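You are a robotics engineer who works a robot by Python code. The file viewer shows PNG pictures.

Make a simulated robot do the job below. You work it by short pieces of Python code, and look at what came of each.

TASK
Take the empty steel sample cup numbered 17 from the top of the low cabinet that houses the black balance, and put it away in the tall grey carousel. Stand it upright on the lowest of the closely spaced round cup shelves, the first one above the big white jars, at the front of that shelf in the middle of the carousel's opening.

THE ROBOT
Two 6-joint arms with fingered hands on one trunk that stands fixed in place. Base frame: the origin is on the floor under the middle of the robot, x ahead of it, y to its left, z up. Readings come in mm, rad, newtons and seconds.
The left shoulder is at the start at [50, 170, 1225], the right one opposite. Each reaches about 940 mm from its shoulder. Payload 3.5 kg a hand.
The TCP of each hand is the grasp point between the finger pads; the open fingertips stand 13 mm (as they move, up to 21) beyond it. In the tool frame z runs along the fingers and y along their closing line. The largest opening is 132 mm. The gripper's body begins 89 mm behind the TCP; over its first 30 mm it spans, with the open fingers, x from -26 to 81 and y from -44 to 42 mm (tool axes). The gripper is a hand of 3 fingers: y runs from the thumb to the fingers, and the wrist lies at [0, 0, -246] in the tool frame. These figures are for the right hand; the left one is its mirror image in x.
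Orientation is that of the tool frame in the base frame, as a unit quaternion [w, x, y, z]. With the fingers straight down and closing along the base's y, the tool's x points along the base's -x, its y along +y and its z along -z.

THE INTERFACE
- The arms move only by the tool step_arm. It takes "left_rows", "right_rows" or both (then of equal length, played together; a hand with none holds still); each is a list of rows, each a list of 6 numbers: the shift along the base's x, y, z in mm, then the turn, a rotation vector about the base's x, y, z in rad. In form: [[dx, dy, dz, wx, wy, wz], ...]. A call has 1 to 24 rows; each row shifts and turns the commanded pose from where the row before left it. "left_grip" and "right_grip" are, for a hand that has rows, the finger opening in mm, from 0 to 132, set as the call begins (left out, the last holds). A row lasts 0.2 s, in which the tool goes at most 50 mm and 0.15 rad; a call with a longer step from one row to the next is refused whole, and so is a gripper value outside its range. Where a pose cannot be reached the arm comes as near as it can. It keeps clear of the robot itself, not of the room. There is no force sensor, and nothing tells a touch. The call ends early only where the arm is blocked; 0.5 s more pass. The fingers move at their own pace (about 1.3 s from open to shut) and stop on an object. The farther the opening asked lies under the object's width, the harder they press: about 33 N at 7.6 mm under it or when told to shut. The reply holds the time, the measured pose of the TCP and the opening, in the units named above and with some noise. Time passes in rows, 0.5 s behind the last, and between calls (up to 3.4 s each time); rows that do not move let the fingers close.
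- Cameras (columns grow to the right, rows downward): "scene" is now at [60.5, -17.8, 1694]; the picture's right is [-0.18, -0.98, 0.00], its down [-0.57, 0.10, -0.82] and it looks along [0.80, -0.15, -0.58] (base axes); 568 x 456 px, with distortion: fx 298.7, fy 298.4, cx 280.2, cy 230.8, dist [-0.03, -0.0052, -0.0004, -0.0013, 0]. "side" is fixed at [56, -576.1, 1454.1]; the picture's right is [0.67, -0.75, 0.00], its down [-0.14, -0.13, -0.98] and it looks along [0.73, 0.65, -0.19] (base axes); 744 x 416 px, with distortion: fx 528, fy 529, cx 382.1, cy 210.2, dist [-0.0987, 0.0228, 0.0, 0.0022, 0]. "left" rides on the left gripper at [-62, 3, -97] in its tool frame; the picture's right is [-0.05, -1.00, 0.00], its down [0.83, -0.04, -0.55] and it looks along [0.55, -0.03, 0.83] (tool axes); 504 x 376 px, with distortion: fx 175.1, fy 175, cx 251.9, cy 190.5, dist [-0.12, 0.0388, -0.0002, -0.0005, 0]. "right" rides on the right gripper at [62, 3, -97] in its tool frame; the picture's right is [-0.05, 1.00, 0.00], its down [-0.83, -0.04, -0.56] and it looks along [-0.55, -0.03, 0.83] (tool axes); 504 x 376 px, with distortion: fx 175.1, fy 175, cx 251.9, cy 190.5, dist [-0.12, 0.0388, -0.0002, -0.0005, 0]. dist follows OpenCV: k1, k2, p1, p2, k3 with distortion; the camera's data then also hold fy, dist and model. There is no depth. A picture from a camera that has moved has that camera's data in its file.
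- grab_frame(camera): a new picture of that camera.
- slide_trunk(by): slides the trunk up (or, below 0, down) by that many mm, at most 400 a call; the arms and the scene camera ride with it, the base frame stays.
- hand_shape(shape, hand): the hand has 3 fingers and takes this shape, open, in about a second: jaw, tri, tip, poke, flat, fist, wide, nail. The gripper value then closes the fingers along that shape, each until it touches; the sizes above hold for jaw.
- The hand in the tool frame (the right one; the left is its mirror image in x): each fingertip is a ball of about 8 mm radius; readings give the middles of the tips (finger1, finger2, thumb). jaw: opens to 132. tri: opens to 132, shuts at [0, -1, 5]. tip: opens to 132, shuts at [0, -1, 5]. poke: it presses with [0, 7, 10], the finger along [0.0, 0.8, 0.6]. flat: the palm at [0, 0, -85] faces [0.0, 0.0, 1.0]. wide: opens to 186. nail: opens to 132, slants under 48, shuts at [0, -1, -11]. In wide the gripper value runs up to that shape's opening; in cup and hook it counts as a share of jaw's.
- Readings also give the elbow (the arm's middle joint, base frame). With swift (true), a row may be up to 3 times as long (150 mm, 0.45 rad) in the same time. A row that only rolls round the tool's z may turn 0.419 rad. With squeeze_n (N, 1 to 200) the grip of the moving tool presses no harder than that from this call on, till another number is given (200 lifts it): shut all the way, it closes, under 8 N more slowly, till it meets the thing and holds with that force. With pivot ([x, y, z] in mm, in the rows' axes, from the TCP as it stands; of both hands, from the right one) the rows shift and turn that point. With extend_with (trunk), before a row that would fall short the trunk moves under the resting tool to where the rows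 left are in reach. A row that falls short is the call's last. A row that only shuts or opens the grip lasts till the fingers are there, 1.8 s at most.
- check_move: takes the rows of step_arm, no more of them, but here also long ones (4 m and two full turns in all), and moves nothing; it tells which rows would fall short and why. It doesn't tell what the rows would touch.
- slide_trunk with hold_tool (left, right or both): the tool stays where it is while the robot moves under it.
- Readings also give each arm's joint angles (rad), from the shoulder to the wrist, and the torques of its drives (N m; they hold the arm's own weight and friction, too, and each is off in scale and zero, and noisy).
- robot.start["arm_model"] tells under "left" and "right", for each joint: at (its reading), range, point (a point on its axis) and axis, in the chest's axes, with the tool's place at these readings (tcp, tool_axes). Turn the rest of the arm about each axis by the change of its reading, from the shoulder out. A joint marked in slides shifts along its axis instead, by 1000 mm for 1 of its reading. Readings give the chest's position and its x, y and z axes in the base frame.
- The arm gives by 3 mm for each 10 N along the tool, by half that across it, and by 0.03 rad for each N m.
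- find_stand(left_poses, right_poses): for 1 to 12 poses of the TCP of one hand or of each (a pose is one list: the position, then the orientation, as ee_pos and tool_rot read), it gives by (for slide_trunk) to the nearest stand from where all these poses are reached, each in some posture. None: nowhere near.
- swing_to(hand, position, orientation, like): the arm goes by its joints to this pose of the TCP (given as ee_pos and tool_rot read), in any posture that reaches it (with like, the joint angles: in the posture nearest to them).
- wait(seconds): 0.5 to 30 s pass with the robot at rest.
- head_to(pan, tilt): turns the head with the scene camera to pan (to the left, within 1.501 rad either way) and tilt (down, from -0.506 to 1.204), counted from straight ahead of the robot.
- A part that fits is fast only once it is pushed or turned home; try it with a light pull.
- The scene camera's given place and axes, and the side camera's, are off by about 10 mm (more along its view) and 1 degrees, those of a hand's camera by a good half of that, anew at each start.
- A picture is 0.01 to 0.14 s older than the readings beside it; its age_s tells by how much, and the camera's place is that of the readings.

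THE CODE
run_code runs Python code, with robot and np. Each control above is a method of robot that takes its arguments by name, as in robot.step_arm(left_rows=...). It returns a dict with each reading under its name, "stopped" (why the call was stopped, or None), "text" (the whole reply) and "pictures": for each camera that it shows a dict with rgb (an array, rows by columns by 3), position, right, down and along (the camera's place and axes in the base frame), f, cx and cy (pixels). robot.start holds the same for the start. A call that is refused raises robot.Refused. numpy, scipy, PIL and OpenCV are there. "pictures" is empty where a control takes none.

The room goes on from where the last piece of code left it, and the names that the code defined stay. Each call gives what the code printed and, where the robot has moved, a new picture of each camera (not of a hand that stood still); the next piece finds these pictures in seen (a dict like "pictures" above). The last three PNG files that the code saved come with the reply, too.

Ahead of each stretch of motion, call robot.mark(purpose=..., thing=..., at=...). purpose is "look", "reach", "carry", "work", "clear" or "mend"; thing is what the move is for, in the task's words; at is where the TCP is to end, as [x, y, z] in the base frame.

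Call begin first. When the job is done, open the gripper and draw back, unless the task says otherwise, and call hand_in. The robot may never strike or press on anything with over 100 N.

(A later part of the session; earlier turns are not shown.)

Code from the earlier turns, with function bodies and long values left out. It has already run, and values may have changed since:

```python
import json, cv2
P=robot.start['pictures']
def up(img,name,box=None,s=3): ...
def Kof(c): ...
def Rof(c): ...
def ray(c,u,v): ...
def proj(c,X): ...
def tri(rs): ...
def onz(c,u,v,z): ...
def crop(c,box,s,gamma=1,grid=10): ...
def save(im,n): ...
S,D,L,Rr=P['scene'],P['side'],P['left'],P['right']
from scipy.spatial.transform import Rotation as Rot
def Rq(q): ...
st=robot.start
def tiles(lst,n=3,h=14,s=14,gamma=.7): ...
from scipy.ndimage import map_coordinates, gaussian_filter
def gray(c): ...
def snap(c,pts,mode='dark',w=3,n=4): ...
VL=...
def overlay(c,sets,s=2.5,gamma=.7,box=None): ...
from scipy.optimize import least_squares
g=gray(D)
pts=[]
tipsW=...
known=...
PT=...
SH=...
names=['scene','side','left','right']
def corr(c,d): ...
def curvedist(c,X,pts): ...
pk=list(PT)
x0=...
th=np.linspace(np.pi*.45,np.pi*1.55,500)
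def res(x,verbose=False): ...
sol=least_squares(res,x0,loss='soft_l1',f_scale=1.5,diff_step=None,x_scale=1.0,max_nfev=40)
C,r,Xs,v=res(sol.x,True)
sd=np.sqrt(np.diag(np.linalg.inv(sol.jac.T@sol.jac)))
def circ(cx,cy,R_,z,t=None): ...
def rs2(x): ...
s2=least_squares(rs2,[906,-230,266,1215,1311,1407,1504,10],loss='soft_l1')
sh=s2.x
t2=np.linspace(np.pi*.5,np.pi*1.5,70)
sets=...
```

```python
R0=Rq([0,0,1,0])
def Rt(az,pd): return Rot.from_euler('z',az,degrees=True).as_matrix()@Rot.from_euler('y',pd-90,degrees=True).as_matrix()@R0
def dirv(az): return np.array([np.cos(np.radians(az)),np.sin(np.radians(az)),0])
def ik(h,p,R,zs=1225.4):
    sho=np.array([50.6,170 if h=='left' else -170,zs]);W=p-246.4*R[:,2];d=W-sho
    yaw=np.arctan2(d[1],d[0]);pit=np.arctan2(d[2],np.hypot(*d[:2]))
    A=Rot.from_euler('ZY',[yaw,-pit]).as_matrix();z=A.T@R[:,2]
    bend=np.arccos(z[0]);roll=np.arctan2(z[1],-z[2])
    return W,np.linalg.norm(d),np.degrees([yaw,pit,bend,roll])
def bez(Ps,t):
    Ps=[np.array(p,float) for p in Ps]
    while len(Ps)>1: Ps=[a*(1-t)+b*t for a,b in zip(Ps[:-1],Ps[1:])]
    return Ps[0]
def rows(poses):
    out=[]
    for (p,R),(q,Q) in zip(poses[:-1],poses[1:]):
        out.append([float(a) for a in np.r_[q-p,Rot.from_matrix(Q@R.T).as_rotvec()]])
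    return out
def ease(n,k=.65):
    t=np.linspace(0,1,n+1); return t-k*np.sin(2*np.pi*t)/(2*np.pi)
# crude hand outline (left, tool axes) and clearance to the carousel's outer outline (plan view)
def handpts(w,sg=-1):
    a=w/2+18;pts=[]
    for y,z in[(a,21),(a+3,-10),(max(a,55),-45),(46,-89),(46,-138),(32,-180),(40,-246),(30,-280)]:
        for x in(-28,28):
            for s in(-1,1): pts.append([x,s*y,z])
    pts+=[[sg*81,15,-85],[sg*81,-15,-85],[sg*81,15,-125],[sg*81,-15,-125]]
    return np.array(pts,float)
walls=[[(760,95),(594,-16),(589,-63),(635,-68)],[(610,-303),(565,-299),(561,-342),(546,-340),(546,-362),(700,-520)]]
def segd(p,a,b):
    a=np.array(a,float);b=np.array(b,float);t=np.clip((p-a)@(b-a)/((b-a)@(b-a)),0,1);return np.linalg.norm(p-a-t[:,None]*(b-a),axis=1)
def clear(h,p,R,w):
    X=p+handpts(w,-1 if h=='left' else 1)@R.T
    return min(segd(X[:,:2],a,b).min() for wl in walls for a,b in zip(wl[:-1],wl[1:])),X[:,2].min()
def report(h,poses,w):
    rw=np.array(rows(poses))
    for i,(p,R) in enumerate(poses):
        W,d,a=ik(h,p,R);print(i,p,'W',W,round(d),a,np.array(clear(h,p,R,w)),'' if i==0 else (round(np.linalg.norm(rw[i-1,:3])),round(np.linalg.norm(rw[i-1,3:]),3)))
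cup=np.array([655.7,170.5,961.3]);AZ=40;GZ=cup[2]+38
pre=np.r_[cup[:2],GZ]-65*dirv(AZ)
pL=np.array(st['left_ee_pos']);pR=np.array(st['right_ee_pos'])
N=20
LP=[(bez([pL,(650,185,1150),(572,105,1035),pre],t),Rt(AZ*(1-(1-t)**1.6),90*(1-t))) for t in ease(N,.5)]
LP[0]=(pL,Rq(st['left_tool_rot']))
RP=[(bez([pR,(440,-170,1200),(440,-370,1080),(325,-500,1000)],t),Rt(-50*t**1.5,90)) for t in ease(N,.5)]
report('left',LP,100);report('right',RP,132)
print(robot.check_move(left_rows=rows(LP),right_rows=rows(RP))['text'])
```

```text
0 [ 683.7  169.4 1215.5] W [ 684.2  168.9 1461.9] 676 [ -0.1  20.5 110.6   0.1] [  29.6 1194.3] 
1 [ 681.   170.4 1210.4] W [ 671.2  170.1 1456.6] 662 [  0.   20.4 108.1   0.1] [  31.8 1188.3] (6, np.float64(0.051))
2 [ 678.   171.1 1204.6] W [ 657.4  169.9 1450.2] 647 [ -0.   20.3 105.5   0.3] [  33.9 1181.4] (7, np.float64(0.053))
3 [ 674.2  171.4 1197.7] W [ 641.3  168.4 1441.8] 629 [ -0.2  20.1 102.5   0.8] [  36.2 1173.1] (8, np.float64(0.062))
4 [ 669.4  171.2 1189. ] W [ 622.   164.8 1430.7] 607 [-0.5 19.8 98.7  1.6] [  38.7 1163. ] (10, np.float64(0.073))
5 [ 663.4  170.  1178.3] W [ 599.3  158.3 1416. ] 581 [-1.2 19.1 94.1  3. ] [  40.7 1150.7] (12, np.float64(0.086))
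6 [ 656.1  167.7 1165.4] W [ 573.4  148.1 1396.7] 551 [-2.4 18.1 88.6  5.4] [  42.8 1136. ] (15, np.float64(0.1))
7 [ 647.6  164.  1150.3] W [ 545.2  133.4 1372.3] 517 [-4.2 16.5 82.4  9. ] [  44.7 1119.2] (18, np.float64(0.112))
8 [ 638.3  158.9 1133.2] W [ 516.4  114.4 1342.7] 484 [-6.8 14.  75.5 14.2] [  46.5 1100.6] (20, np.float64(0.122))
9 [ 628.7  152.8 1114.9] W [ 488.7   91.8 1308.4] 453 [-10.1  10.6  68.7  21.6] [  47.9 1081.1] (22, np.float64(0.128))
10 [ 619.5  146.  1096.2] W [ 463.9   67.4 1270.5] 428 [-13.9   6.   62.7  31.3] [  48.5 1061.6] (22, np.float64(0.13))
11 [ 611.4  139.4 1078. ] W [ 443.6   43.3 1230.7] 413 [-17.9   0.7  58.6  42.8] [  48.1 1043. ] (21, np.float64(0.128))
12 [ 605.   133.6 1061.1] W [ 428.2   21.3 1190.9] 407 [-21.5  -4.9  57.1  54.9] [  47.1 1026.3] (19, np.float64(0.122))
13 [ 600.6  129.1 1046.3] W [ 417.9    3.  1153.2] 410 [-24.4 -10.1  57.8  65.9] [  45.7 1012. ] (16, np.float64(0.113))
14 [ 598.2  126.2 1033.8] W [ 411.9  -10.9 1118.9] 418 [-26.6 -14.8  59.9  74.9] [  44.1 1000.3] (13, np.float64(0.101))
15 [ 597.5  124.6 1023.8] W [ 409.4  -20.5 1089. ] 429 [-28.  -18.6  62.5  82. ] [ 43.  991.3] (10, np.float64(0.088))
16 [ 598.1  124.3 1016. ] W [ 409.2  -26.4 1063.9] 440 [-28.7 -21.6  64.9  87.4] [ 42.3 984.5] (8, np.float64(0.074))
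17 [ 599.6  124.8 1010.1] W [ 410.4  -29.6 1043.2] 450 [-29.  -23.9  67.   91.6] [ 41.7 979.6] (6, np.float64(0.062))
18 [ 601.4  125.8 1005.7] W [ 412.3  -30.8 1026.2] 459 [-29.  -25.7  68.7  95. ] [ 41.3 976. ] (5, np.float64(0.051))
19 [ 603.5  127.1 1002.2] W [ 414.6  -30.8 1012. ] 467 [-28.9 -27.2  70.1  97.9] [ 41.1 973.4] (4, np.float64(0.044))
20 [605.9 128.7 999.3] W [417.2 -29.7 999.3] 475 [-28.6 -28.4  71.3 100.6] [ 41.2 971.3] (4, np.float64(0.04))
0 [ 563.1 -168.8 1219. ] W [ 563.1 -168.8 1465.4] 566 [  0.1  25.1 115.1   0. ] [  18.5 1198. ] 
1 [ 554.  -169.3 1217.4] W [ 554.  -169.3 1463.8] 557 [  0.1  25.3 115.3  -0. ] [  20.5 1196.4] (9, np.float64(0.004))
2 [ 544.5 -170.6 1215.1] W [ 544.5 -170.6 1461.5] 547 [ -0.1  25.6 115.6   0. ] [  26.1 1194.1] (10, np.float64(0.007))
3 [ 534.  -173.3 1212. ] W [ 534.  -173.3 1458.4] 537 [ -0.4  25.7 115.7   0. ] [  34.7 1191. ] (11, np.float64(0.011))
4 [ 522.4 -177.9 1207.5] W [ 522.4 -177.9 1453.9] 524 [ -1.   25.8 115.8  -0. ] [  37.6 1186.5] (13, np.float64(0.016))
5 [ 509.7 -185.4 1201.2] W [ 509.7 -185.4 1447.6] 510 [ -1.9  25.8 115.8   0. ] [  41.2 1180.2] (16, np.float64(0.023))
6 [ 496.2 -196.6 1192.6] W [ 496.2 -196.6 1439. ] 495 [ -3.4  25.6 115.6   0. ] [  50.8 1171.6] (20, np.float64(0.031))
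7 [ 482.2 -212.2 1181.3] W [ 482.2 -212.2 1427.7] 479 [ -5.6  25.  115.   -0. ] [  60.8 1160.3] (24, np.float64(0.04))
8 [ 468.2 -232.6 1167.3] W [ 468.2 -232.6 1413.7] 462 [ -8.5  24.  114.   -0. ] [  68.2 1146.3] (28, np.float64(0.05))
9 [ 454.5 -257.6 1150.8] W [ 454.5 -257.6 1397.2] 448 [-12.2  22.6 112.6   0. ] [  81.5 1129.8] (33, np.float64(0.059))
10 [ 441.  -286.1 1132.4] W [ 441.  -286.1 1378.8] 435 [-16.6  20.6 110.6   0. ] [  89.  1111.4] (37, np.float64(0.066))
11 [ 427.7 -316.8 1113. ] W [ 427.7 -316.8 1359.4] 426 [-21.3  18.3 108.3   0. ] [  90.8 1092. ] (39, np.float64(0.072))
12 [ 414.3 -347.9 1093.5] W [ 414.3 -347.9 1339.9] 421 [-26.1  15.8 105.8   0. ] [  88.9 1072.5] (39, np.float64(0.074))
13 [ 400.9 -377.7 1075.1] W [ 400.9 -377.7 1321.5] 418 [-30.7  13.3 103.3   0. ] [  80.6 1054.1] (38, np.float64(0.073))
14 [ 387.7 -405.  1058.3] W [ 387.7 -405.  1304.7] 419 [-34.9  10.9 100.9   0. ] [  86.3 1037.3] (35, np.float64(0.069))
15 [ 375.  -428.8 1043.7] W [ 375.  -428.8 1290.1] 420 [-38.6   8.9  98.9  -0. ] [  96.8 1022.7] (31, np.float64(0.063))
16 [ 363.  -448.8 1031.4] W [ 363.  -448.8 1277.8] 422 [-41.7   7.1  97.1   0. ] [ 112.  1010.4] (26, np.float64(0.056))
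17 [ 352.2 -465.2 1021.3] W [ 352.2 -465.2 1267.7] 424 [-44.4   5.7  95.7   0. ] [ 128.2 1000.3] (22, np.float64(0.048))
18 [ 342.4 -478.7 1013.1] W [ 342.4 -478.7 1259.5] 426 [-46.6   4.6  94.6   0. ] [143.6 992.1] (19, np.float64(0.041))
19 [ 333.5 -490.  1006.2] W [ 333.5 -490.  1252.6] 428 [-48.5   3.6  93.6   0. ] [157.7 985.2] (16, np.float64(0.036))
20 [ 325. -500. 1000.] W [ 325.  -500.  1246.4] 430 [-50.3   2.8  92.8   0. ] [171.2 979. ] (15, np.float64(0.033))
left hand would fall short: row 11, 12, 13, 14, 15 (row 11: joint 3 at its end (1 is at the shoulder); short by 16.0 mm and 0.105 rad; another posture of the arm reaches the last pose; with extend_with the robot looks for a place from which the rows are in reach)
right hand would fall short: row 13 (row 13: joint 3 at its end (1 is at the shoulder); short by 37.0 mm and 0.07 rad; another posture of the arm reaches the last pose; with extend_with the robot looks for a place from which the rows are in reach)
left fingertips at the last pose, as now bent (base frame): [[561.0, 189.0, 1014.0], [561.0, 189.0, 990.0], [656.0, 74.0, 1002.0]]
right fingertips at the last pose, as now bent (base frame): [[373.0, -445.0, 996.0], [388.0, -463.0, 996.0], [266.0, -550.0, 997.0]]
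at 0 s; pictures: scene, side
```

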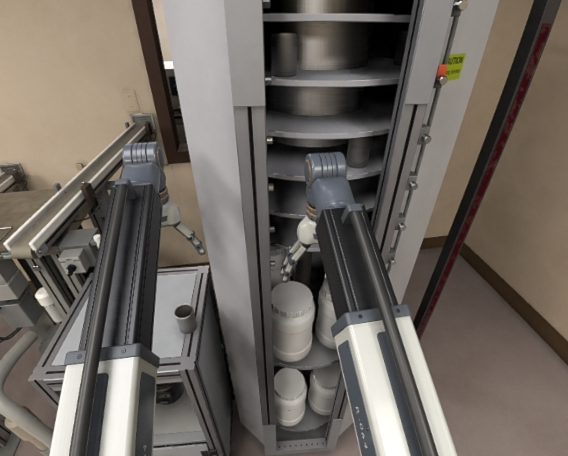

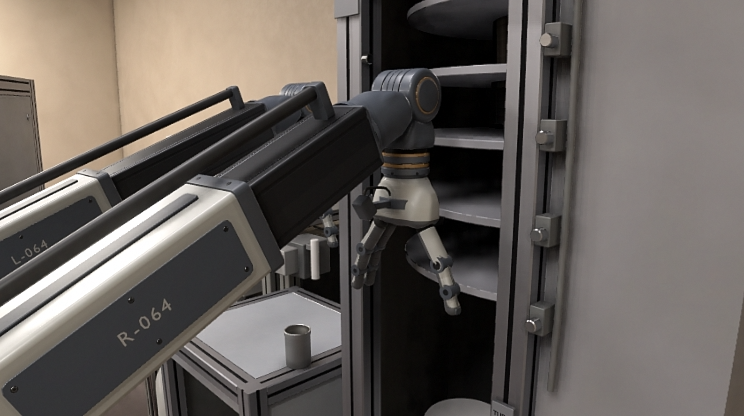

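```python
N=20
LP=[(bez([pL,(690,190,1170),(612,125,1075),pre],t),Rt(AZ*(1-(1-t)**1.8),90*(1-t)**1.1)) for t in ease(N,.5)]
LP[0]=(pL,Rq(st['left_tool_rot']))
RP=[(bez([pR,(455,-170,1210),(460,-385,1085),(335,-510,1000)],t),Rt(-50*t**1.5,90)) for t in ease(N,.5)]
report('left',LP,100);report('right',RP,132)
def cupclear(p,R,w):
    X=p+handpts(w)@R.T
    a=w/2+8
    F=np.array([[x,y,z] for z in(13,0,-20,-40) for x,y in[(12,a),(-12,a),(0,-a)]]+[[x,y,-89] for x in(-28,28) for y in(-44,0,44)],float)@R.T+p
    dr=np.maximum(np.linalg.norm(F[:,:2]-cup[:2],axis=1)-26,0);dz=np.maximum(F[:,2]-1032,0);return round(np.hypot(dr,dz).min()-8)
print([cupclear(p,R,100) for p,R in LP])
print(robot.check_move(left_rows=rows(LP),right_rows=rows(RP))['text'])
grasp=np.r_[cup[:2],GZ]
AZ2=-4;ZI=1214+38+8
front=np.array([592,-182,ZI])
CP=[(bez([grasp,grasp+[0,0,60],(520,110,1050),(470,-30,1090),(510,-178,1250),front],t),Rt(bez([[AZ],[AZ+4],[60],[45],[8],[AZ2]],t)[0],0)) for t in ease(24,.5)]
report('left',CP,50)
```

```text
))
7 [ 672.1  169.7 1166. ] W [ 562.8  133.8 1383.9] 537 [-4.  17.2 81.2 10.3] [  36.2 1134.4] (13, np.float64(0.119))
8 [ 665.7  166.  1151.8] W [ 536.8  114.6 1355.4] 506 [-6.5 14.9 74.5 16.1] [  37.6 1118.7] (16, np.float64(0.129))
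9 [ 658.   161.1 1135.9] W [ 511.6   92.  1321.6] 477 [-9.6 11.6 67.9 23.9] [  39.2 1101.6] (18, np.float64(0.134))
10 [ 649.5  155.4 1118.7] W [ 488.5   68.  1283.6] 453 [-13.1   7.4  62.3  33.9] [  39.9 1083.9] (20, np.float64(0.134))
11 [ 640.7  149.4 1101.1] W [ 468.8   44.4 1243. ] 437 [-16.7   2.3  58.5  45.6] [  40.3 1066.1] (21, np.float64(0.13))
12 [ 632.4  143.7 1083.7] W [ 452.8   23.2 1201.8] 429 [-20.   -3.1  57.1  57.6] [  40.4 1049.1] (20, np.float64(0.121))
13 [ 625.1  138.8 1067.3] W [ 440.7    5.7 1162.3] 428 [-22.8  -8.5  57.9  68.5] [  39.7 1033.4] (19, np.float64(0.11))
14 [ 619.1  134.8 1052.4] W [ 432.    -7.6 1126. ] 432 [-25.  -13.3  59.9  77.4] [  39.5 1019.4] (17, np.float64(0.096))
15 [ 614.5  132.  1039.3] W [ 426.1  -17.  1094.1] 440 [-26.5 -17.4  62.5  84.3] [  39.6 1007.4] (14, np.float64(0.081))
16 [ 611.2  130.2 1028.3] W [ 422.3  -23.1 1067.2] 448 [-27.5 -20.7  64.9  89.5] [ 39.8 997.3] (12, np.float64(0.067))
17 [ 609.   129.2 1019.1] W [ 419.9  -26.8 1045. ] 456 [-28.  -23.3  67.   93.4] [ 39.9 989.1] (10, np.float64(0.054))
18 [ 607.5  128.7 1011.5] W [ 418.5  -28.7 1026.9] 463 [-28.4 -25.4  68.8  96.3] [ 40.3 982.3] (8, np.float64(0.043))
19 [ 606.5  128.6 1005.1] W [ 417.7  -29.6 1011.9] 469 [-28.5 -27.1  70.2  98.7] [ 40.7 976.5] (7, np.float64(0.035))
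20 [605.9 128.7 999.3] W [417.2 -29.7 999.3] 475 [-28.6 -28.4  71.3 100.6] [ 41.2 971.3] (6, np.float64(0.028))
0 [ 563.1 -168.8 1219. ] W [ 563.1 -168.8 1465.4] 566 [  0.1  25.1 115.1   0. ] [  18.5 1198. ] 
1 [ 555.1 -169.3 1218.1] W [ 555.1 -169.3 1464.5] 558 [  0.1  25.4 115.4   0. ] [  20.2 1197.1] (8, np.float64(0.004))
2 [ 546.8 -170.8 1216.6] W [ 546.8 -170.8 1463. ] 550 [ -0.1  25.6 115.6   0. ] [  24.9 1195.6] (9, np.float64(0.007))
3 [ 537.7 -173.6 1214.2] W [ 537.7 -173.6 1460.6] 541 [ -0.4  25.8 115.8   0. ] [  32.4 1193.2] (10, np.float64(0.011))
4 [ 527.6 -178.6 1210.6] W [ 527.6 -178.6 1457. ] 530 [ -1.   25.9 115.9   0. ] [  34.8 1189.6] (12, np.float64(0.016))
5 [ 516.5 -186.5 1205.1] W [ 516.5 -186.5 1451.5] 518 [ -2.   25.9 115.9  -0. ] [  35.3 1184.1] (15, np.float64(0.023))
6 [ 504.7 -198.5 1197.2] W [ 504.7 -198.5 1443.6] 505 [ -3.6  25.6 115.6   0. ] [  42.  1176.2] (19, np.float64(0.031))
7 [ 492.5 -215.1 1186.5] W [ 492.5 -215.1 1432.9] 490 [ -5.8  25.  115.    0. ] [  51.1 1165.5] (23, np.float64(0.04))
8 [ 480.2 -236.7 1172.9] W [ 480.2 -236.7 1419.3] 476 [ -8.8  24.  114.    0. ] [  55.6 1151.9] (28, np.float64(0.05))
9 [ 467.8 -263.  1156.5] W [ 467.8 -263.  1402.9] 463 [-12.6  22.6 112.6  -0. ] [  67.1 1135.5] (33, np.float64(0.059))
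10 [ 455.4 -293.  1138. ] W [ 455.4 -293.  1384.4] 452 [-16.9  20.6 110.6   0. ] [  73.7 1117. ] (37, np.float64(0.066))
11 [ 442.7 -325.  1118.2] W [ 442.7 -325.  1364.6] 444 [-21.6  18.3 108.3   0. ] [  73.7 1097.2] (40, np.float64(0.072))
12 [ 429.5 -357.2 1098.2] W [ 429.5 -357.2 1344.6] 439 [-26.3  15.7 105.7   0. ] [  71.3 1077.2] (40, np.float64(0.074))
13 [ 416.  -387.9 1079. ] W [ 416.  -387.9 1325.4] 437 [-30.8  13.2 103.2  -0. ] [  63.5 1058. ] (39, np.float64(0.073))
14 [ 402.2 -415.7 1061.5] W [ 402.2 -415.7 1307.9] 437 [-34.9  10.9 100.9  -0. ] [  71.7 1040.5] (36, np.float64(0.069))
15 [ 388.8 -439.8 1046.2] W [ 388.8 -439.8 1292.6] 438 [-38.6   8.8  98.8  -0. ] [  85.9 1025.2] (32, np.float64(0.063))
16 [ 376.1 -459.8 1033.3] W [ 376.1 -459.8 1279.7] 439 [-41.7   7.1  97.1  -0. ] [ 104.7 1012.3] (27, np.float64(0.056))
17 [ 364.4 -476.1 1022.6] W [ 364.4 -476.1 1269. ] 441 [-44.3   5.7  95.7   0. ] [ 123.4 1001.6] (23, np.float64(0.048))
18 [ 353.9 -489.3 1013.9] W [ 353.9 -489.3 1260.3] 442 [-46.5   4.5  94.5   0. ] [140.3 992.9] (19, np.float64(0.041))
19 [ 344.3 -500.3 1006.6] W [ 344.3 -500.3 1253. ] 443 [-48.4   3.6  93.6   0. ] [155.6 985.6] (16, np.float64(0.036))
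20 [ 335. -510. 1000.] W [ 335.  -510.  1246.4] 444 [-50.1   2.7  92.7   0. ] [169.9 979. ] (15, np.float64(0.033))
[166, 162, 157, 152, 145, 136, 125, 112, 97, 81, 65, 50, 38, 33, 33, 36, 37, 40, 42, 43, 44]
left hand would fall short: row 13, 14, 15, 16, 17, 18, 19, 20 (row 13: joint 3, 6 at its end (1 is at the shoulder); short by 4.0 mm and 0.017 rad; another posture of the arm reaches the last pose; with extend_with the robot looks for a place from which the rows are in reach)
right hand would fall short: row 4 (row 4: joint 5 at its end (1 is at the shoulder); short by 12.0 mm and 0.017 rad; another posture of the arm reaches the last pose; with extend_with the robot looks for a place from which the rows are in reach)
left fingertips at the last pose, as now bent (base frame): [[561.0, 189.0, 1014.0], [561.0, 189.0, 990.0], [656.0, 74.0, 1002.0]]
right fingertips at the last pose, as now bent (base frame): [[383.0, -454.0, 996.0], [398.0, -473.0, 996.0], [276.0, -559.0, 997.0]]
0 [655.7 170.5 999.3] W [466.9  12.1 999.3] 499 [-20.8 -26.9  64.2 104.2] [ 60.  971.3] 
1 [ 655.1  170.2 1005.3] W [ 467.7   10.3 1005.3] 498 [-21.  -26.2  64.6 103.5] [ 59.  977.3] (6, np.float64(0.008))
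2 [ 653.3  169.3 1011.1] W [ 467.5    7.5 1011.1] 496 [-21.3 -25.6  65.3 102.7] [ 58.  983.1] (6, np.float64(0.01))
3 [ 650.   167.6 1017. ] W [ 466.3    3.3 1017. ] 494 [-21.8 -24.9  66.3 101.8] [ 56.7 989. ] (7, np.float64(0.013))
4 [ 644.7  164.6 1023.1] W [ 463.7   -2.6 1023.1] 491 [-22.7 -24.3  67.7 100.7] [ 55.  995.1] (9, np.float64(0.016))
5 [ 637.   159.7 1029.4] W [ 459.1  -10.8 1029.4] 488 [-23.9 -23.7  69.6  99.4] [  52.9 1001.4] (11, np.float64(0.019))
6 [ 626.4  152.4 1035.9] W [ 452.1  -21.8 1035.9] 484 [-25.5 -23.1  72.1  97.9] [  50.4 1007.9] (14, np.float64(0.021))
7 [ 612.8  141.7 1042.9] W [ 442.   -35.9 1042.9] 478 [-27.8 -22.4  75.1  96.3] [  51.  1014.9] (19, np.float64(0.02))
8 [ 596.7  126.9 1050.5] W [ 428.6  -53.3 1050.5] 473 [-30.6 -21.7  78.4  94.7] [  52.2 1022.5] (23, np.float64(0.015))
9 [ 578.9  107.5 1059.5] W [ 411.7  -73.5 1059.5] 466 [-34.  -20.9  81.8  93.1] [  47.1 1031.5] (28, np.float64(0.005))
10 [ 560.8   83.4 1070.4] W [ 391.8  -95.9 1070.4] 460 [-37.9 -19.7  84.9  91.8] [  37.6 1042.4] (32, np.float64(0.01))
11 [ 544.2   55.1 1083.8] W [ 370.  -119.1 1083.8] 453 [-42.2 -18.2  87.3  90.9] [  39.8 1055.8] (36, np.float64(0.03))
12 [ 530.5   23.5 1100.2] W [ 347.6 -141.6 1100.2] 448 [-46.4 -16.2  88.5  90.4] [  28.8 1072.2] (38, np.float64(0.051))
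13 [ 521.    -9.9 1119.3] W [ 326.7 -161.4 1119.3] 444 [-50.2 -13.8  88.2  90.4] [  28.2 1091.3] (40, np.float64(0.072))
14 [ 516.3  -43.1 1140.5] W [ 309.4 -176.9 1140.5] 441 [-53.3 -11.1  86.3  90.7] [  32.1 1112.5] (40, np.float64(0.088))
15 [ 516.3  -74.4 1162.5] W [ 297.4 -187.4 1162.5] 439 [-55.4  -8.2  82.8  91.1] [  52.7 1134.5] (38, np.float64(0.098))
16 [ 520.3 -102.2 1183.9] W [ 291.2 -192.9 1183.9] 437 [-56.4  -5.4  78.1  91.2] [  65.5 1155.9] (35, np.float64(0.1))
17 [ 527.4 -125.5 1203.3] W [ 290.8 -194.1 1203.3] 437 [-56.6  -2.9  72.8  90.9] [  55.5 1175.3] (31, np.float64(0.095))
18 [ 536.5 -144.  1219.9] W [ 294.9 -192.3 1219.9] 437 [-56.   -0.7  67.3  90.3] [  53.2 1191.9] (26, np.float64(0.085))
19 [ 546.4 -157.8 1233.1] W [ 301.9 -188.7 1233.1] 438 [-55.    1.   62.2  89.5] [  56.5 1205.1] (22, np.float64(0.072))
20 [ 556.4 -167.7 1243.1] W [ 310.5 -184.1 1243.1] 440 [-53.7   2.3  57.6  88.5] [  62.1 1215.1] (17, np.float64(0.059))
21 [ 566.  -174.3 1250.3] W [ 319.6 -179.3 1250.3] 442 [-52.4   3.2  53.6  87.6] [  67.8 1222.3] (14, np.float64(0.047))
22 [ 575.  -178.5 1255.2] W [ 328.6 -174.4 1255.2] 444 [-51.1   3.9  50.2  86.8] [  71.6 1227.2] (11, np.float64(0.037))
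23 [ 583.6 -181.  1258.3] W [ 337.4 -169.7 1258.3] 446 [-49.8   4.2  47.3  86.1] [  71.3 1230.3] (9, np.float64(0.029))
24 [ 592. -182. 1260.] W [ 346.2 -164.8 1260. ] 448 [-48.6   4.4  44.7  85.5] [  68.8 1232. ] (9, np.float64(0.024))
at 0 s; pictures: scene, side
```

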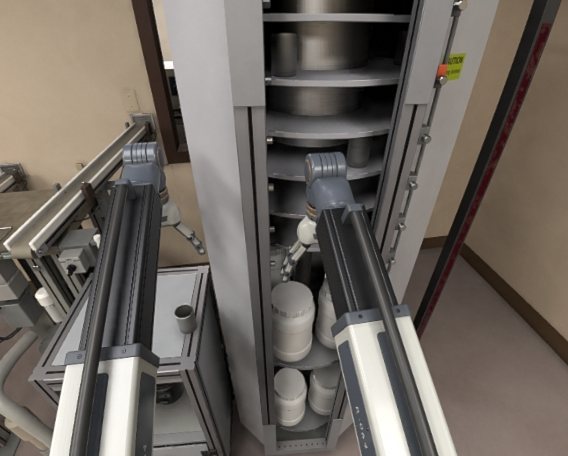

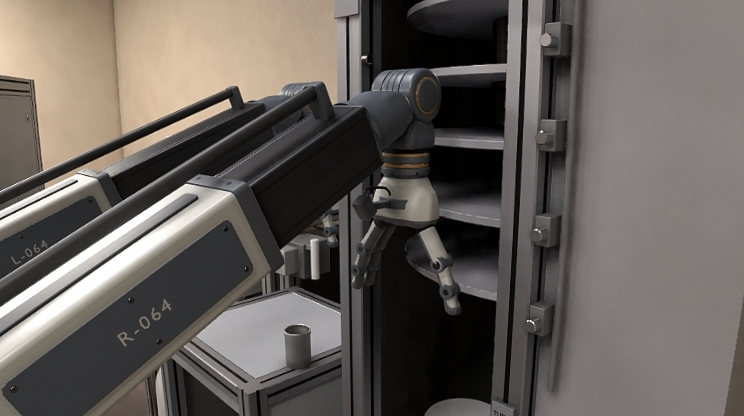

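```python
AM=st['arm_model'];CH=np.array([1.9,-1.2,1224.6]);CA=np.array(st['chest axes']).T
def fk(h,q):
    m=AM[h];p=np.array(m['tcp'],float);R=np.array(m['tool_axes'],float).T
    for j in range(6,-1,-1):
        a=np.array(m['axis'][j],float)
        if not a.any(): continue
        a/=np.linalg.norm(a);dq=q[j]-m['at'][j]
        if m['slides'][j]: p=p+a*dq*1000
        else:
            Q=Rot.from_rotvec(a*dq).as_matrix();o=np.array(m['point'][j]);p=o+Q@(p-o);R=Q@R
    u,s,vt=np.linalg.svd(CA@R)
    return CH+CA@p,u@vt
qL=np.array(st['left_joint angles']);qR=np.array(st['right_joint angles'])
print(fk('left',qL)[0],pL,fk('right',qR)[0],pR)
def ikq(h,p,R,q0):
    idx=[0,1,3,4,5,6]
    def f(x):
        q=np.array(q0,float);q[idx]=x;a,B=fk(h,q);return np.r_[a-p,200*Rot.from_matrix(B@R.T).as_rotvec()]
    s=least_squares(f,np.array(q0,float)[idx]);q=np.array(q0,float);q[idx]=s.x;return q
def ikp(h,p,q0):
    idx=[0,1,3]
    def f(x):
        q=np.array(q0,float);q[idx]=x;return fk(h,q)[0]-p
    s=least_squares(f,np.array(q0,float)[idx]);q=np.array(q0,float);q[idx]=s.x;return q
AZ=36
hover=np.r_[cup[:2],1068]-18*dirv(AZ)
np.set_printoptions(precision=2)
for s in(1,-1): print(ikq('left',hover,Rt(AZ,0),[-.3,1.2,0,.03,s*1.3,1.0,0.3]))
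```

```text
[ 683.4  168.8 1219.5] [ 683.7  169.4 1215.5] [ 561.8 -171.2 1219.8] [ 563.1 -168.8 1219. ]
[-0.37  1.21  0.    0.03  1.35  1.04  0.42]
[-0.37  1.21  0.    0.03  1.35  1.04  0.42]
at 0 s; pictures: none, as the robot has not moved
```

```python
qL0=np.array(AM['left']['at']);p0,R00=fk('left',qL0)
qH=ikq('left',hover,Rt(AZ,0),[-.3,1.2,0,.03,1.3,1.0,0.3])
N=24
def mk(P1,P2,e5=1.3,k=.35):
    LP=[];QQ=[];q=qL0.copy()
    for t in ease(N,k):
        q=q.copy();q[5]=qL0[5]+(qH[5]-qL0[5])*t;s=t**e5;q[4]=qH[4]*s;q[6]=qL0[6]+(qH[6]-qL0[6])*s
        q=ikp('left',bez([p0,P1,P2,hover],t),q);QQ.append(q);LP.append(fk('left',q))
    return LP,QQ
LP,QQ=mk((750,195,1195),(775,205,1150))
np.set_printoptions(precision=2)
rw=np.array(rows(LP))
for i,((p,R),q) in enumerate(zip(LP,QQ)): print(i,p.round(),q,np.array(clear('left',p,R,100)).round(),cupclear(p,R,100),'' if i==0 else (round(np.linalg.norm(rw[i-1,:3])),float(round(np.linalg.norm(rw[i-1,3:]),3))))
RP=[(bez([pR,(455,-170,1150),(460,-385,1070),(335,-510,1000)],t),Rt(-50*t**1.5,90)) for t in ease(N,.5)]
print([(round(ik('right',p,R)[1]),round(ik('right',p,R)[2][2],1),round(clear('right',p,R,132)[0])) for p,R in RP])
print(robot.check_move(left_rows=rows(LP),right_rows=rows(RP))['text'])
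```

```text
0 [ 683.  169. 1219.] [ 0.    1.93  0.    0.26  0.   -1.93  1.57] [  30. 1198.] 169 
1 [ 688.  171. 1217.] [ 0.01  1.94  0.    0.24  0.01 -1.85  1.56] [  29. 1193.] 166 (6, 0.086)
2 [ 694.  173. 1215.] [ 0.02  1.94  0.    0.22  0.03 -1.77  1.54] [  28. 1188.] 163 (6, 0.088)
3 [ 699.  175. 1212.] [ 0.03  1.94  0.    0.21  0.06 -1.68  1.52] [  26. 1182.] 161 (6, 0.092)
4 [ 705.  177. 1209.] [ 0.04  1.93  0.    0.19  0.08 -1.58  1.5 ] [  24. 1176.] 159 (7, 0.097)
5 [ 711.  180. 1206.] [ 0.06  1.92  0.    0.17  0.12 -1.47  1.47] [  23. 1171.] 156 (7, 0.102)
6 [ 716.  182. 1202.] [ 0.08  1.9   0.    0.15  0.16 -1.36  1.43] [  22. 1164.] 155 (7, 0.108)
7 [ 722.  184. 1198.] [ 0.09  1.88  0.    0.13  0.21 -1.23  1.39] [  21. 1158.] 153 (8, 0.113)
8 [ 727.  186. 1193.] [ 0.11  1.84  0.    0.11  0.26 -1.08  1.35] [  21. 1152.] 152 (8, 0.116)
9 [ 732.  188. 1187.] [ 0.12  1.79  0.    0.09  0.33 -0.93  1.29] [  23. 1145.] 150 (8, 0.117)
10 [ 735.  190. 1181.] [ 0.13  1.74  0.    0.07  0.4  -0.78  1.23] [  25. 1139.] 148 (8, 0.115)
11 [ 737.  191. 1173.] [ 0.13  1.68  0.    0.05  0.47 -0.61  1.17] [  27. 1132.] 144 (8, 0.112)
12 [ 737.  191. 1165.] [ 0.11  1.62  0.    0.04  0.55 -0.45  1.1 ] [  28. 1125.] 128 (8, 0.108)
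13 [ 736.  191. 1157.] [ 0.09  1.55  0.    0.03  0.63 -0.28  1.03] [  28. 1117.] 111 (9, 0.102)
14 [ 732.  190. 1148.] [ 0.06  1.49  0.    0.02  0.71 -0.11  0.96] [  27. 1109.] 95 (10, 0.096)
15 [ 727.  188. 1139.] [0.02 1.43 0.   0.02 0.79 0.04 0.89] [  26. 1101.] 81 (11, 0.09)
16 [ 720.  186. 1129.] [-0.03  1.38  0.    0.01  0.87  0.19  0.83] [  26. 1093.] 67 (12, 0.085)
17 [ 711.  183. 1120.] [-0.08  1.34  0.    0.01  0.95  0.33  0.76] [  28. 1085.] 55 (13, 0.08)
18 [ 702.  180. 1112.] [-0.13  1.31  0.    0.01  1.02  0.46  0.7 ] [  30. 1077.] 47 (13, 0.075)
19 [ 692.  177. 1103.] [-0.18  1.28  0.    0.01  1.09  0.58  0.64] [  33. 1069.] 43 (13, 0.071)
20 [ 682.  174. 1096.] [-0.22  1.26  0.    0.02  1.15  0.69  0.59] [  36. 1061.] 43 (13, 0.067)
21 [ 672.  170. 1088.] [-0.26  1.24  0.    0.02  1.2   0.79  0.54] [  40. 1054.] 39 (13, 0.063)
22 [ 662.  167. 1081.] [-0.3   1.23  0.    0.02  1.25  0.88  0.5 ] [  43. 1049.] 35 (13, 0.061)
23 [ 652.  163. 1075.] [-0.34  1.22  0.    0.02  1.3   0.96  0.46] [  46. 1044.] 33 (13, 0.059)
24 [ 641.  160. 1068.] [-0.37  1.21  0.    0.03  1.35  1.04  0.42] [  49. 1040.] 32 (13, 0.06)
[(566, np.float64(115.1), 18), (558, np.float64(115.0), 20), (550, np.float64(114.8), 23), (541, np.float64(114.6), 28), (531, np.float64(114.4), 35), (521, np.float64(114.1), 35), (509, np.float64(113.6), 35), (496, np.float64(113.0), 40), (484, np.float64(112.3), 51), (471, np.float64(111.3), 52), (460, np.float64(110.1), 60), (450, np.float64(108.8), 68), (443, np.float64(107.2), 74), (438, np.float64(105.5), 75), (435, np.float64(103.8), 71), (433, np.float64(102.0), 65), (434, np.float64(100.4), 65), (435, np.float64(98.9), 73), (436, np.float64(97.6), 86), (438, np.float64(96.4), 102), (440, np.float64(95.5), 117), (441, np.float64(94.6), 132),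 (442, np.float64(93.9), 146), (443, np.float64(93.3), 158), (444, np.float64(92.7), 170)]
every row is in reach
left fingertips at the last pose, as now bent (base frame): [[601.0, 224.0, 1080.0], [601.0, 224.0, 1056.0], [688.0, 103.0, 1068.0]]
right fingertips at the last pose, as now bent (base frame): [[383.0, -454.0, 996.0], [398.0, -473.0, 996.0], [276.0, -559.0, 997.0]]
at 0 s; pictures: scene, side
```

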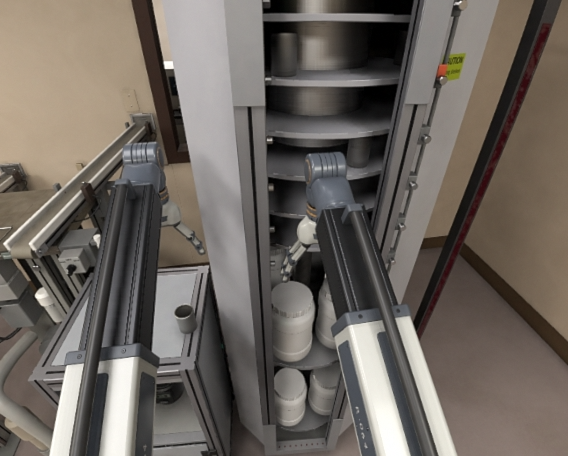

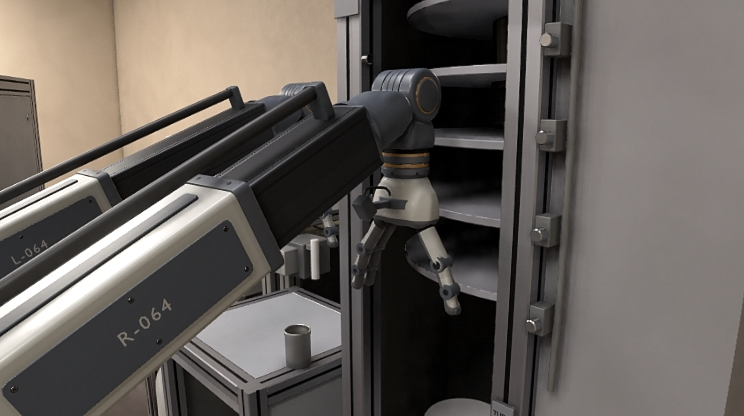

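```python
LP,QQ=mk((745,240,1195),(785,235,1148),k=.45)
rw=np.array(rows(LP))
for i,((p,R),q) in enumerate(zip(LP,QQ)): print(i,p.round(),q,np.array(clear('left',p,R,96)).round(),cupclear(p,R,96),'' if i==0 else (round(np.linalg.norm(rw[i-1,:3])),float(round(np.linalg.norm(rw[i-1,3:]),3))))
print(robot.check_move(left_rows=rows(LP),right_rows=rows(RP))['text'])
```

```text
0 [ 683.  169. 1219.] [ 0.    1.93  0.    0.26  0.   -1.93  1.57] [  31. 1198.] 168 
1 [ 687.  174. 1217.] [ 0.01  1.94  0.    0.24  0.01 -1.86  1.56] [  33. 1194.] 167 (7, 0.073)
2 [ 692.  178. 1215.] [ 0.02  1.94  0.    0.23  0.03 -1.79  1.55] [  35. 1189.] 165 (7, 0.076)
3 [ 696.  183. 1213.] [ 0.04  1.94  0.    0.21  0.05 -1.71  1.53] [  36. 1184.] 163 (7, 0.082)
4 [ 702.  189. 1211.] [ 0.06  1.93  0.    0.2   0.07 -1.62  1.51] [  37. 1179.] 162 (8, 0.09)
5 [ 707.  194. 1208.] [ 0.08  1.93  0.    0.18  0.1  -1.52  1.48] [  38. 1173.] 161 (8, 0.099)
6 [ 713.  200. 1204.] [ 0.1   1.91  0.    0.16  0.14 -1.4   1.45] [  40. 1167.] 160 (9, 0.108)
7 [ 719.  205. 1199.] [ 0.12  1.88  0.    0.13  0.19 -1.27  1.41] [  43. 1160.] 160 (9, 0.116)
8 [ 725.  210. 1194.] [ 0.14  1.85  0.    0.11  0.25 -1.13  1.36] [  47. 1154.] 158 (9, 0.121)
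9 [ 731.  214. 1188.] [ 0.16  1.8   0.    0.09  0.31 -0.97  1.3 ] [  52. 1147.] 155 (9, 0.124)
10 [ 735.  217. 1181.] [ 0.17  1.75  0.    0.07  0.39 -0.8   1.24] [  55. 1139.] 152 (9, 0.124)
11 [ 738.  219. 1173.] [ 0.17  1.68  0.    0.06  0.46 -0.62  1.17] [  58. 1132.] 147 (9, 0.121)
12 [ 739.  219. 1164.] [ 0.15  1.61  0.    0.04  0.55 -0.45  1.1 ] [  56. 1124.] 130 (9, 0.116)
13 [ 738.  218. 1155.] [ 0.13  1.54  0.    0.03  0.64 -0.27  1.03] [  54. 1116.] 111 (9, 0.109)
14 [ 734.  215. 1146.] [ 0.09  1.48  0.    0.02  0.72 -0.09  0.95] [  52. 1107.] 93 (11, 0.101)
15 [ 729.  211. 1136.] [0.04 1.42 0.   0.02 0.81 0.08 0.88] [  49. 1099.] 77 (12, 0.094)
16 [ 721.  205. 1126.] [-0.01  1.37  0.    0.02  0.9   0.24  0.81] [  47. 1090.] 63 (14, 0.086)
17 [ 712.  200. 1117.] [-0.07  1.33  0.    0.02  0.97  0.38  0.74] [  45. 1082.] 51 (14, 0.08)
18 [ 701.  193. 1108.] [-0.12  1.3   0.    0.02  1.05  0.51  0.68] [  44. 1073.] 41 (15, 0.073)
19 [ 691.  187. 1100.] [-0.18  1.27  0.    0.02  1.11  0.63  0.62] [  44. 1066.] 37 (15, 0.067)
20 [ 680.  181. 1092.] [-0.22  1.25  0.    0.02  1.17  0.73  0.57] [  46. 1058.] 39 (14, 0.061)
21 [ 670.  176. 1085.] [-0.27  1.24  0.    0.02  1.22  0.82  0.53] [  48. 1052.] 39 (13, 0.056)
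22 [ 660.  170. 1079.] [-0.31  1.23  0.    0.02  1.27  0.9   0.49] [  48. 1047.] 35 (13, 0.051)
23 [ 651.  165. 1073.] [-0.34  1.22  0.    0.03  1.31  0.97  0.45] [  49. 1043.] 32 (12, 0.048)
24 [ 641.  160. 1068.] [-0.37  1.21  0.    0.03  1.35  1.04  0.42] [  51. 1040.] 31 (12, 0.047)
every row is in reach
left fingertips at the last pose, as now bent (base frame): [[601.0, 224.0, 1080.0], [601.0, 224.0, 1056.0], [688.0, 103.0, 1068.0]]
right fingertips at the last pose, as now bent (base frame): [[383.0, -454.0, 996.0], [398.0, -473.0, 996.0], [276.0, -559.0, 997.0]]
at 0 s; pictures: scene, side
```

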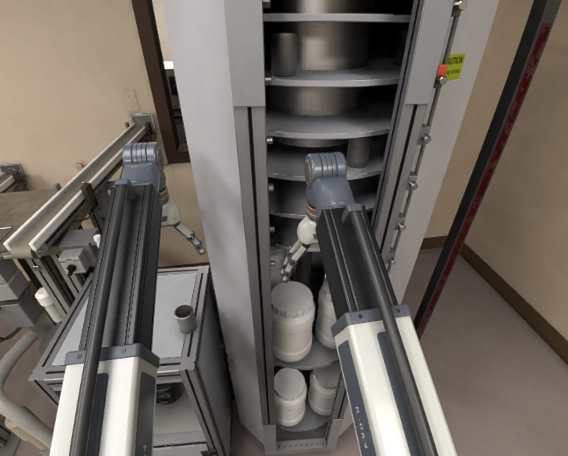

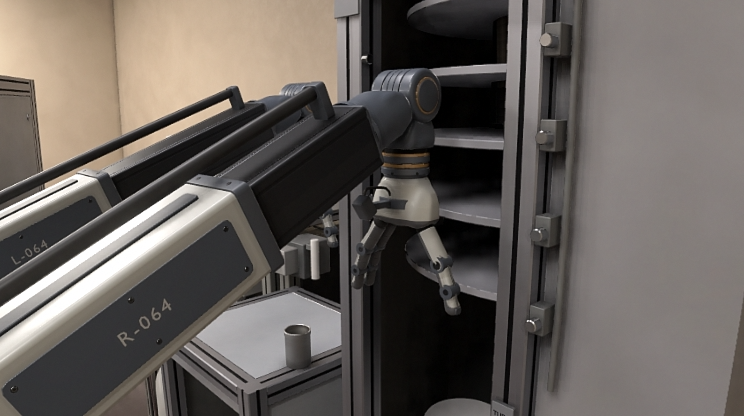

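```python
robot.mark(purpose="reach",thing="steel sample cup 17",at=[float(a) for a in hover])
r1=robot.step_arm(left_rows=rows(LP),right_rows=rows(RP),left_grip=96)
print(r1['text'],r1['stopped'])
print(hover,Rot.from_matrix(Rq(r1['left_tool_rot'])@Rt(AZ,0).T).as_rotvec()*1000)
```

```text
time: 5.9
left_ee_pos: [642.5, 162.0, 1068.0]
left_tool_rot: [0.672, -0.218, 0.673, 0.219]
left_width: 91.4
left_shape: jaw
left_fingertips: [[-11.7, 55.2, 4.7], [11.7, 56.2, 5.5], [-0.8, -56.7, 3.6]]
left_joint angles: [-0.374, 1.215, 0.0, 0.03, 1.353, 1.044, 0.414]
left_joint torques: [-0.44, 9.58, 0.05, -7.19, -0.77, 0.36, -0.27]
left_elbow: [353.1, 49.4, 1101.6]
right_ee_pos: [334.6, -510.2, 1000.5]
right_tool_rot: [0.0, 0.423, 0.906, 0.001]
right_width: 132.0
right_shape: jaw
right_fingertips: [[12.3, 73.9, 4.5], [-11.8, 73.8, 5.3], [-0.5, -75.3, 3.8]]
right_joint angles: [0.876, 1.621, 0.0, 0.023, 0.002, -1.621, -1.574]
right_joint torques: [-0.42, 10.62, -0.22, 1.33, 0.08, -0.02, -0.1]
right_elbow: [267.6, -433.0, 1241.3]
left joints allow a turn about the tool's z of: [3.316, -2.443]
right joints allow a turn about the tool's z of: [4.538, -1.396]
trunk travel left (down, up): [-710.0, 0.0]
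chest position: [0.6, -0.8, 1226.0]
chest axes: [[1.0, 0.0, -0.0006], [0.0, 1.0, 0.0006], [0.0006, -0.0006, 1.0]]
head pan, tilt: [-0.178, 0.614] None
[ 641.14  159.92 1068.  ] [ 0.91  1.78 -0.02]
at 6 s; pictures: scene, right, left, side
```

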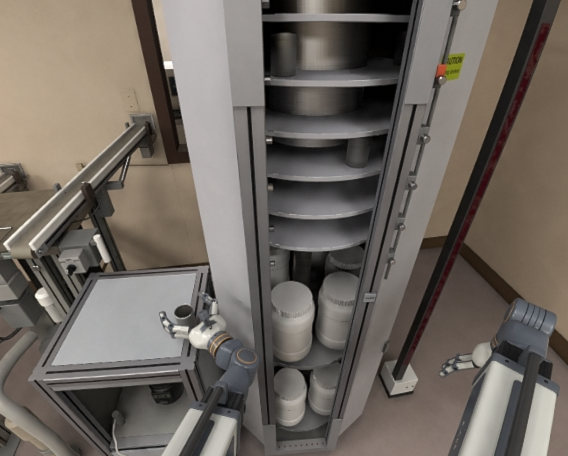

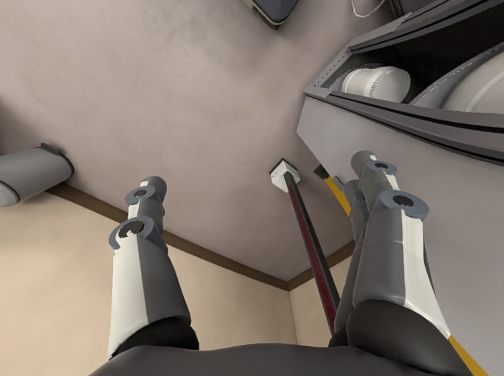

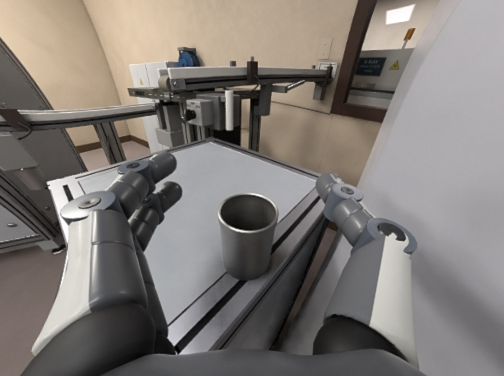

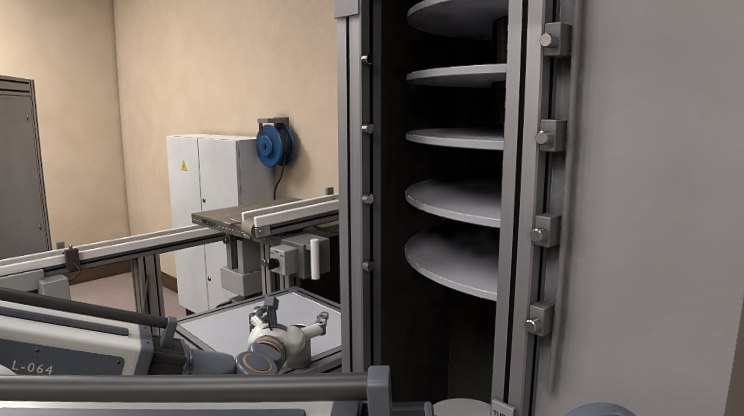

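```python
dC={k:sol.x[6*i:6*i+6]*[1,1,1,.001,.001,.001] for i,k in enumerate(names)}
P1={k:v for k,v in seen.items()}
C1={k:corr(P1[k],dC[k]) for k in P1}
print({k:P1[k]['position'] for k in P1})
tt=np.linspace(0,2*np.pi,40)
save(overlay(C1['left'],[proj(C1['left'],circ(*cup[:2],25.7,1032,tt)),proj(C1['left'],circ(*cup[:2],24,961.3,tt))],8,.7,(190,170,310,300)),'a.png')
sets=[np.vstack([circ(*sh[:3],sh[3+n],t2) for n in range(4)]),np.vstack([circ(*sh[:3],sh[3+n]-sh[7],t2) for n in range(4)])]
save(overlay(C1['side'],[proj(C1['side'],s) for s in sets],7,.6,(350,160,520,320)),'b.png')
save(overlay(C1['scene'],[proj(C1['scene'],s) for s in sets],9,.6,(255,160,395,280)),'c.png')
```

```text
{'scene': array([  59.6,  -18.7, 1694. ]), 'right': array([ 295.3, -462.1, 1097.3]), 'left': array([ 559.8,  107.1, 1130.9]), 'side': array([  56. , -576.1, 1454.1])}
at 6 s; pictures: a.png, b.png, c.png
```

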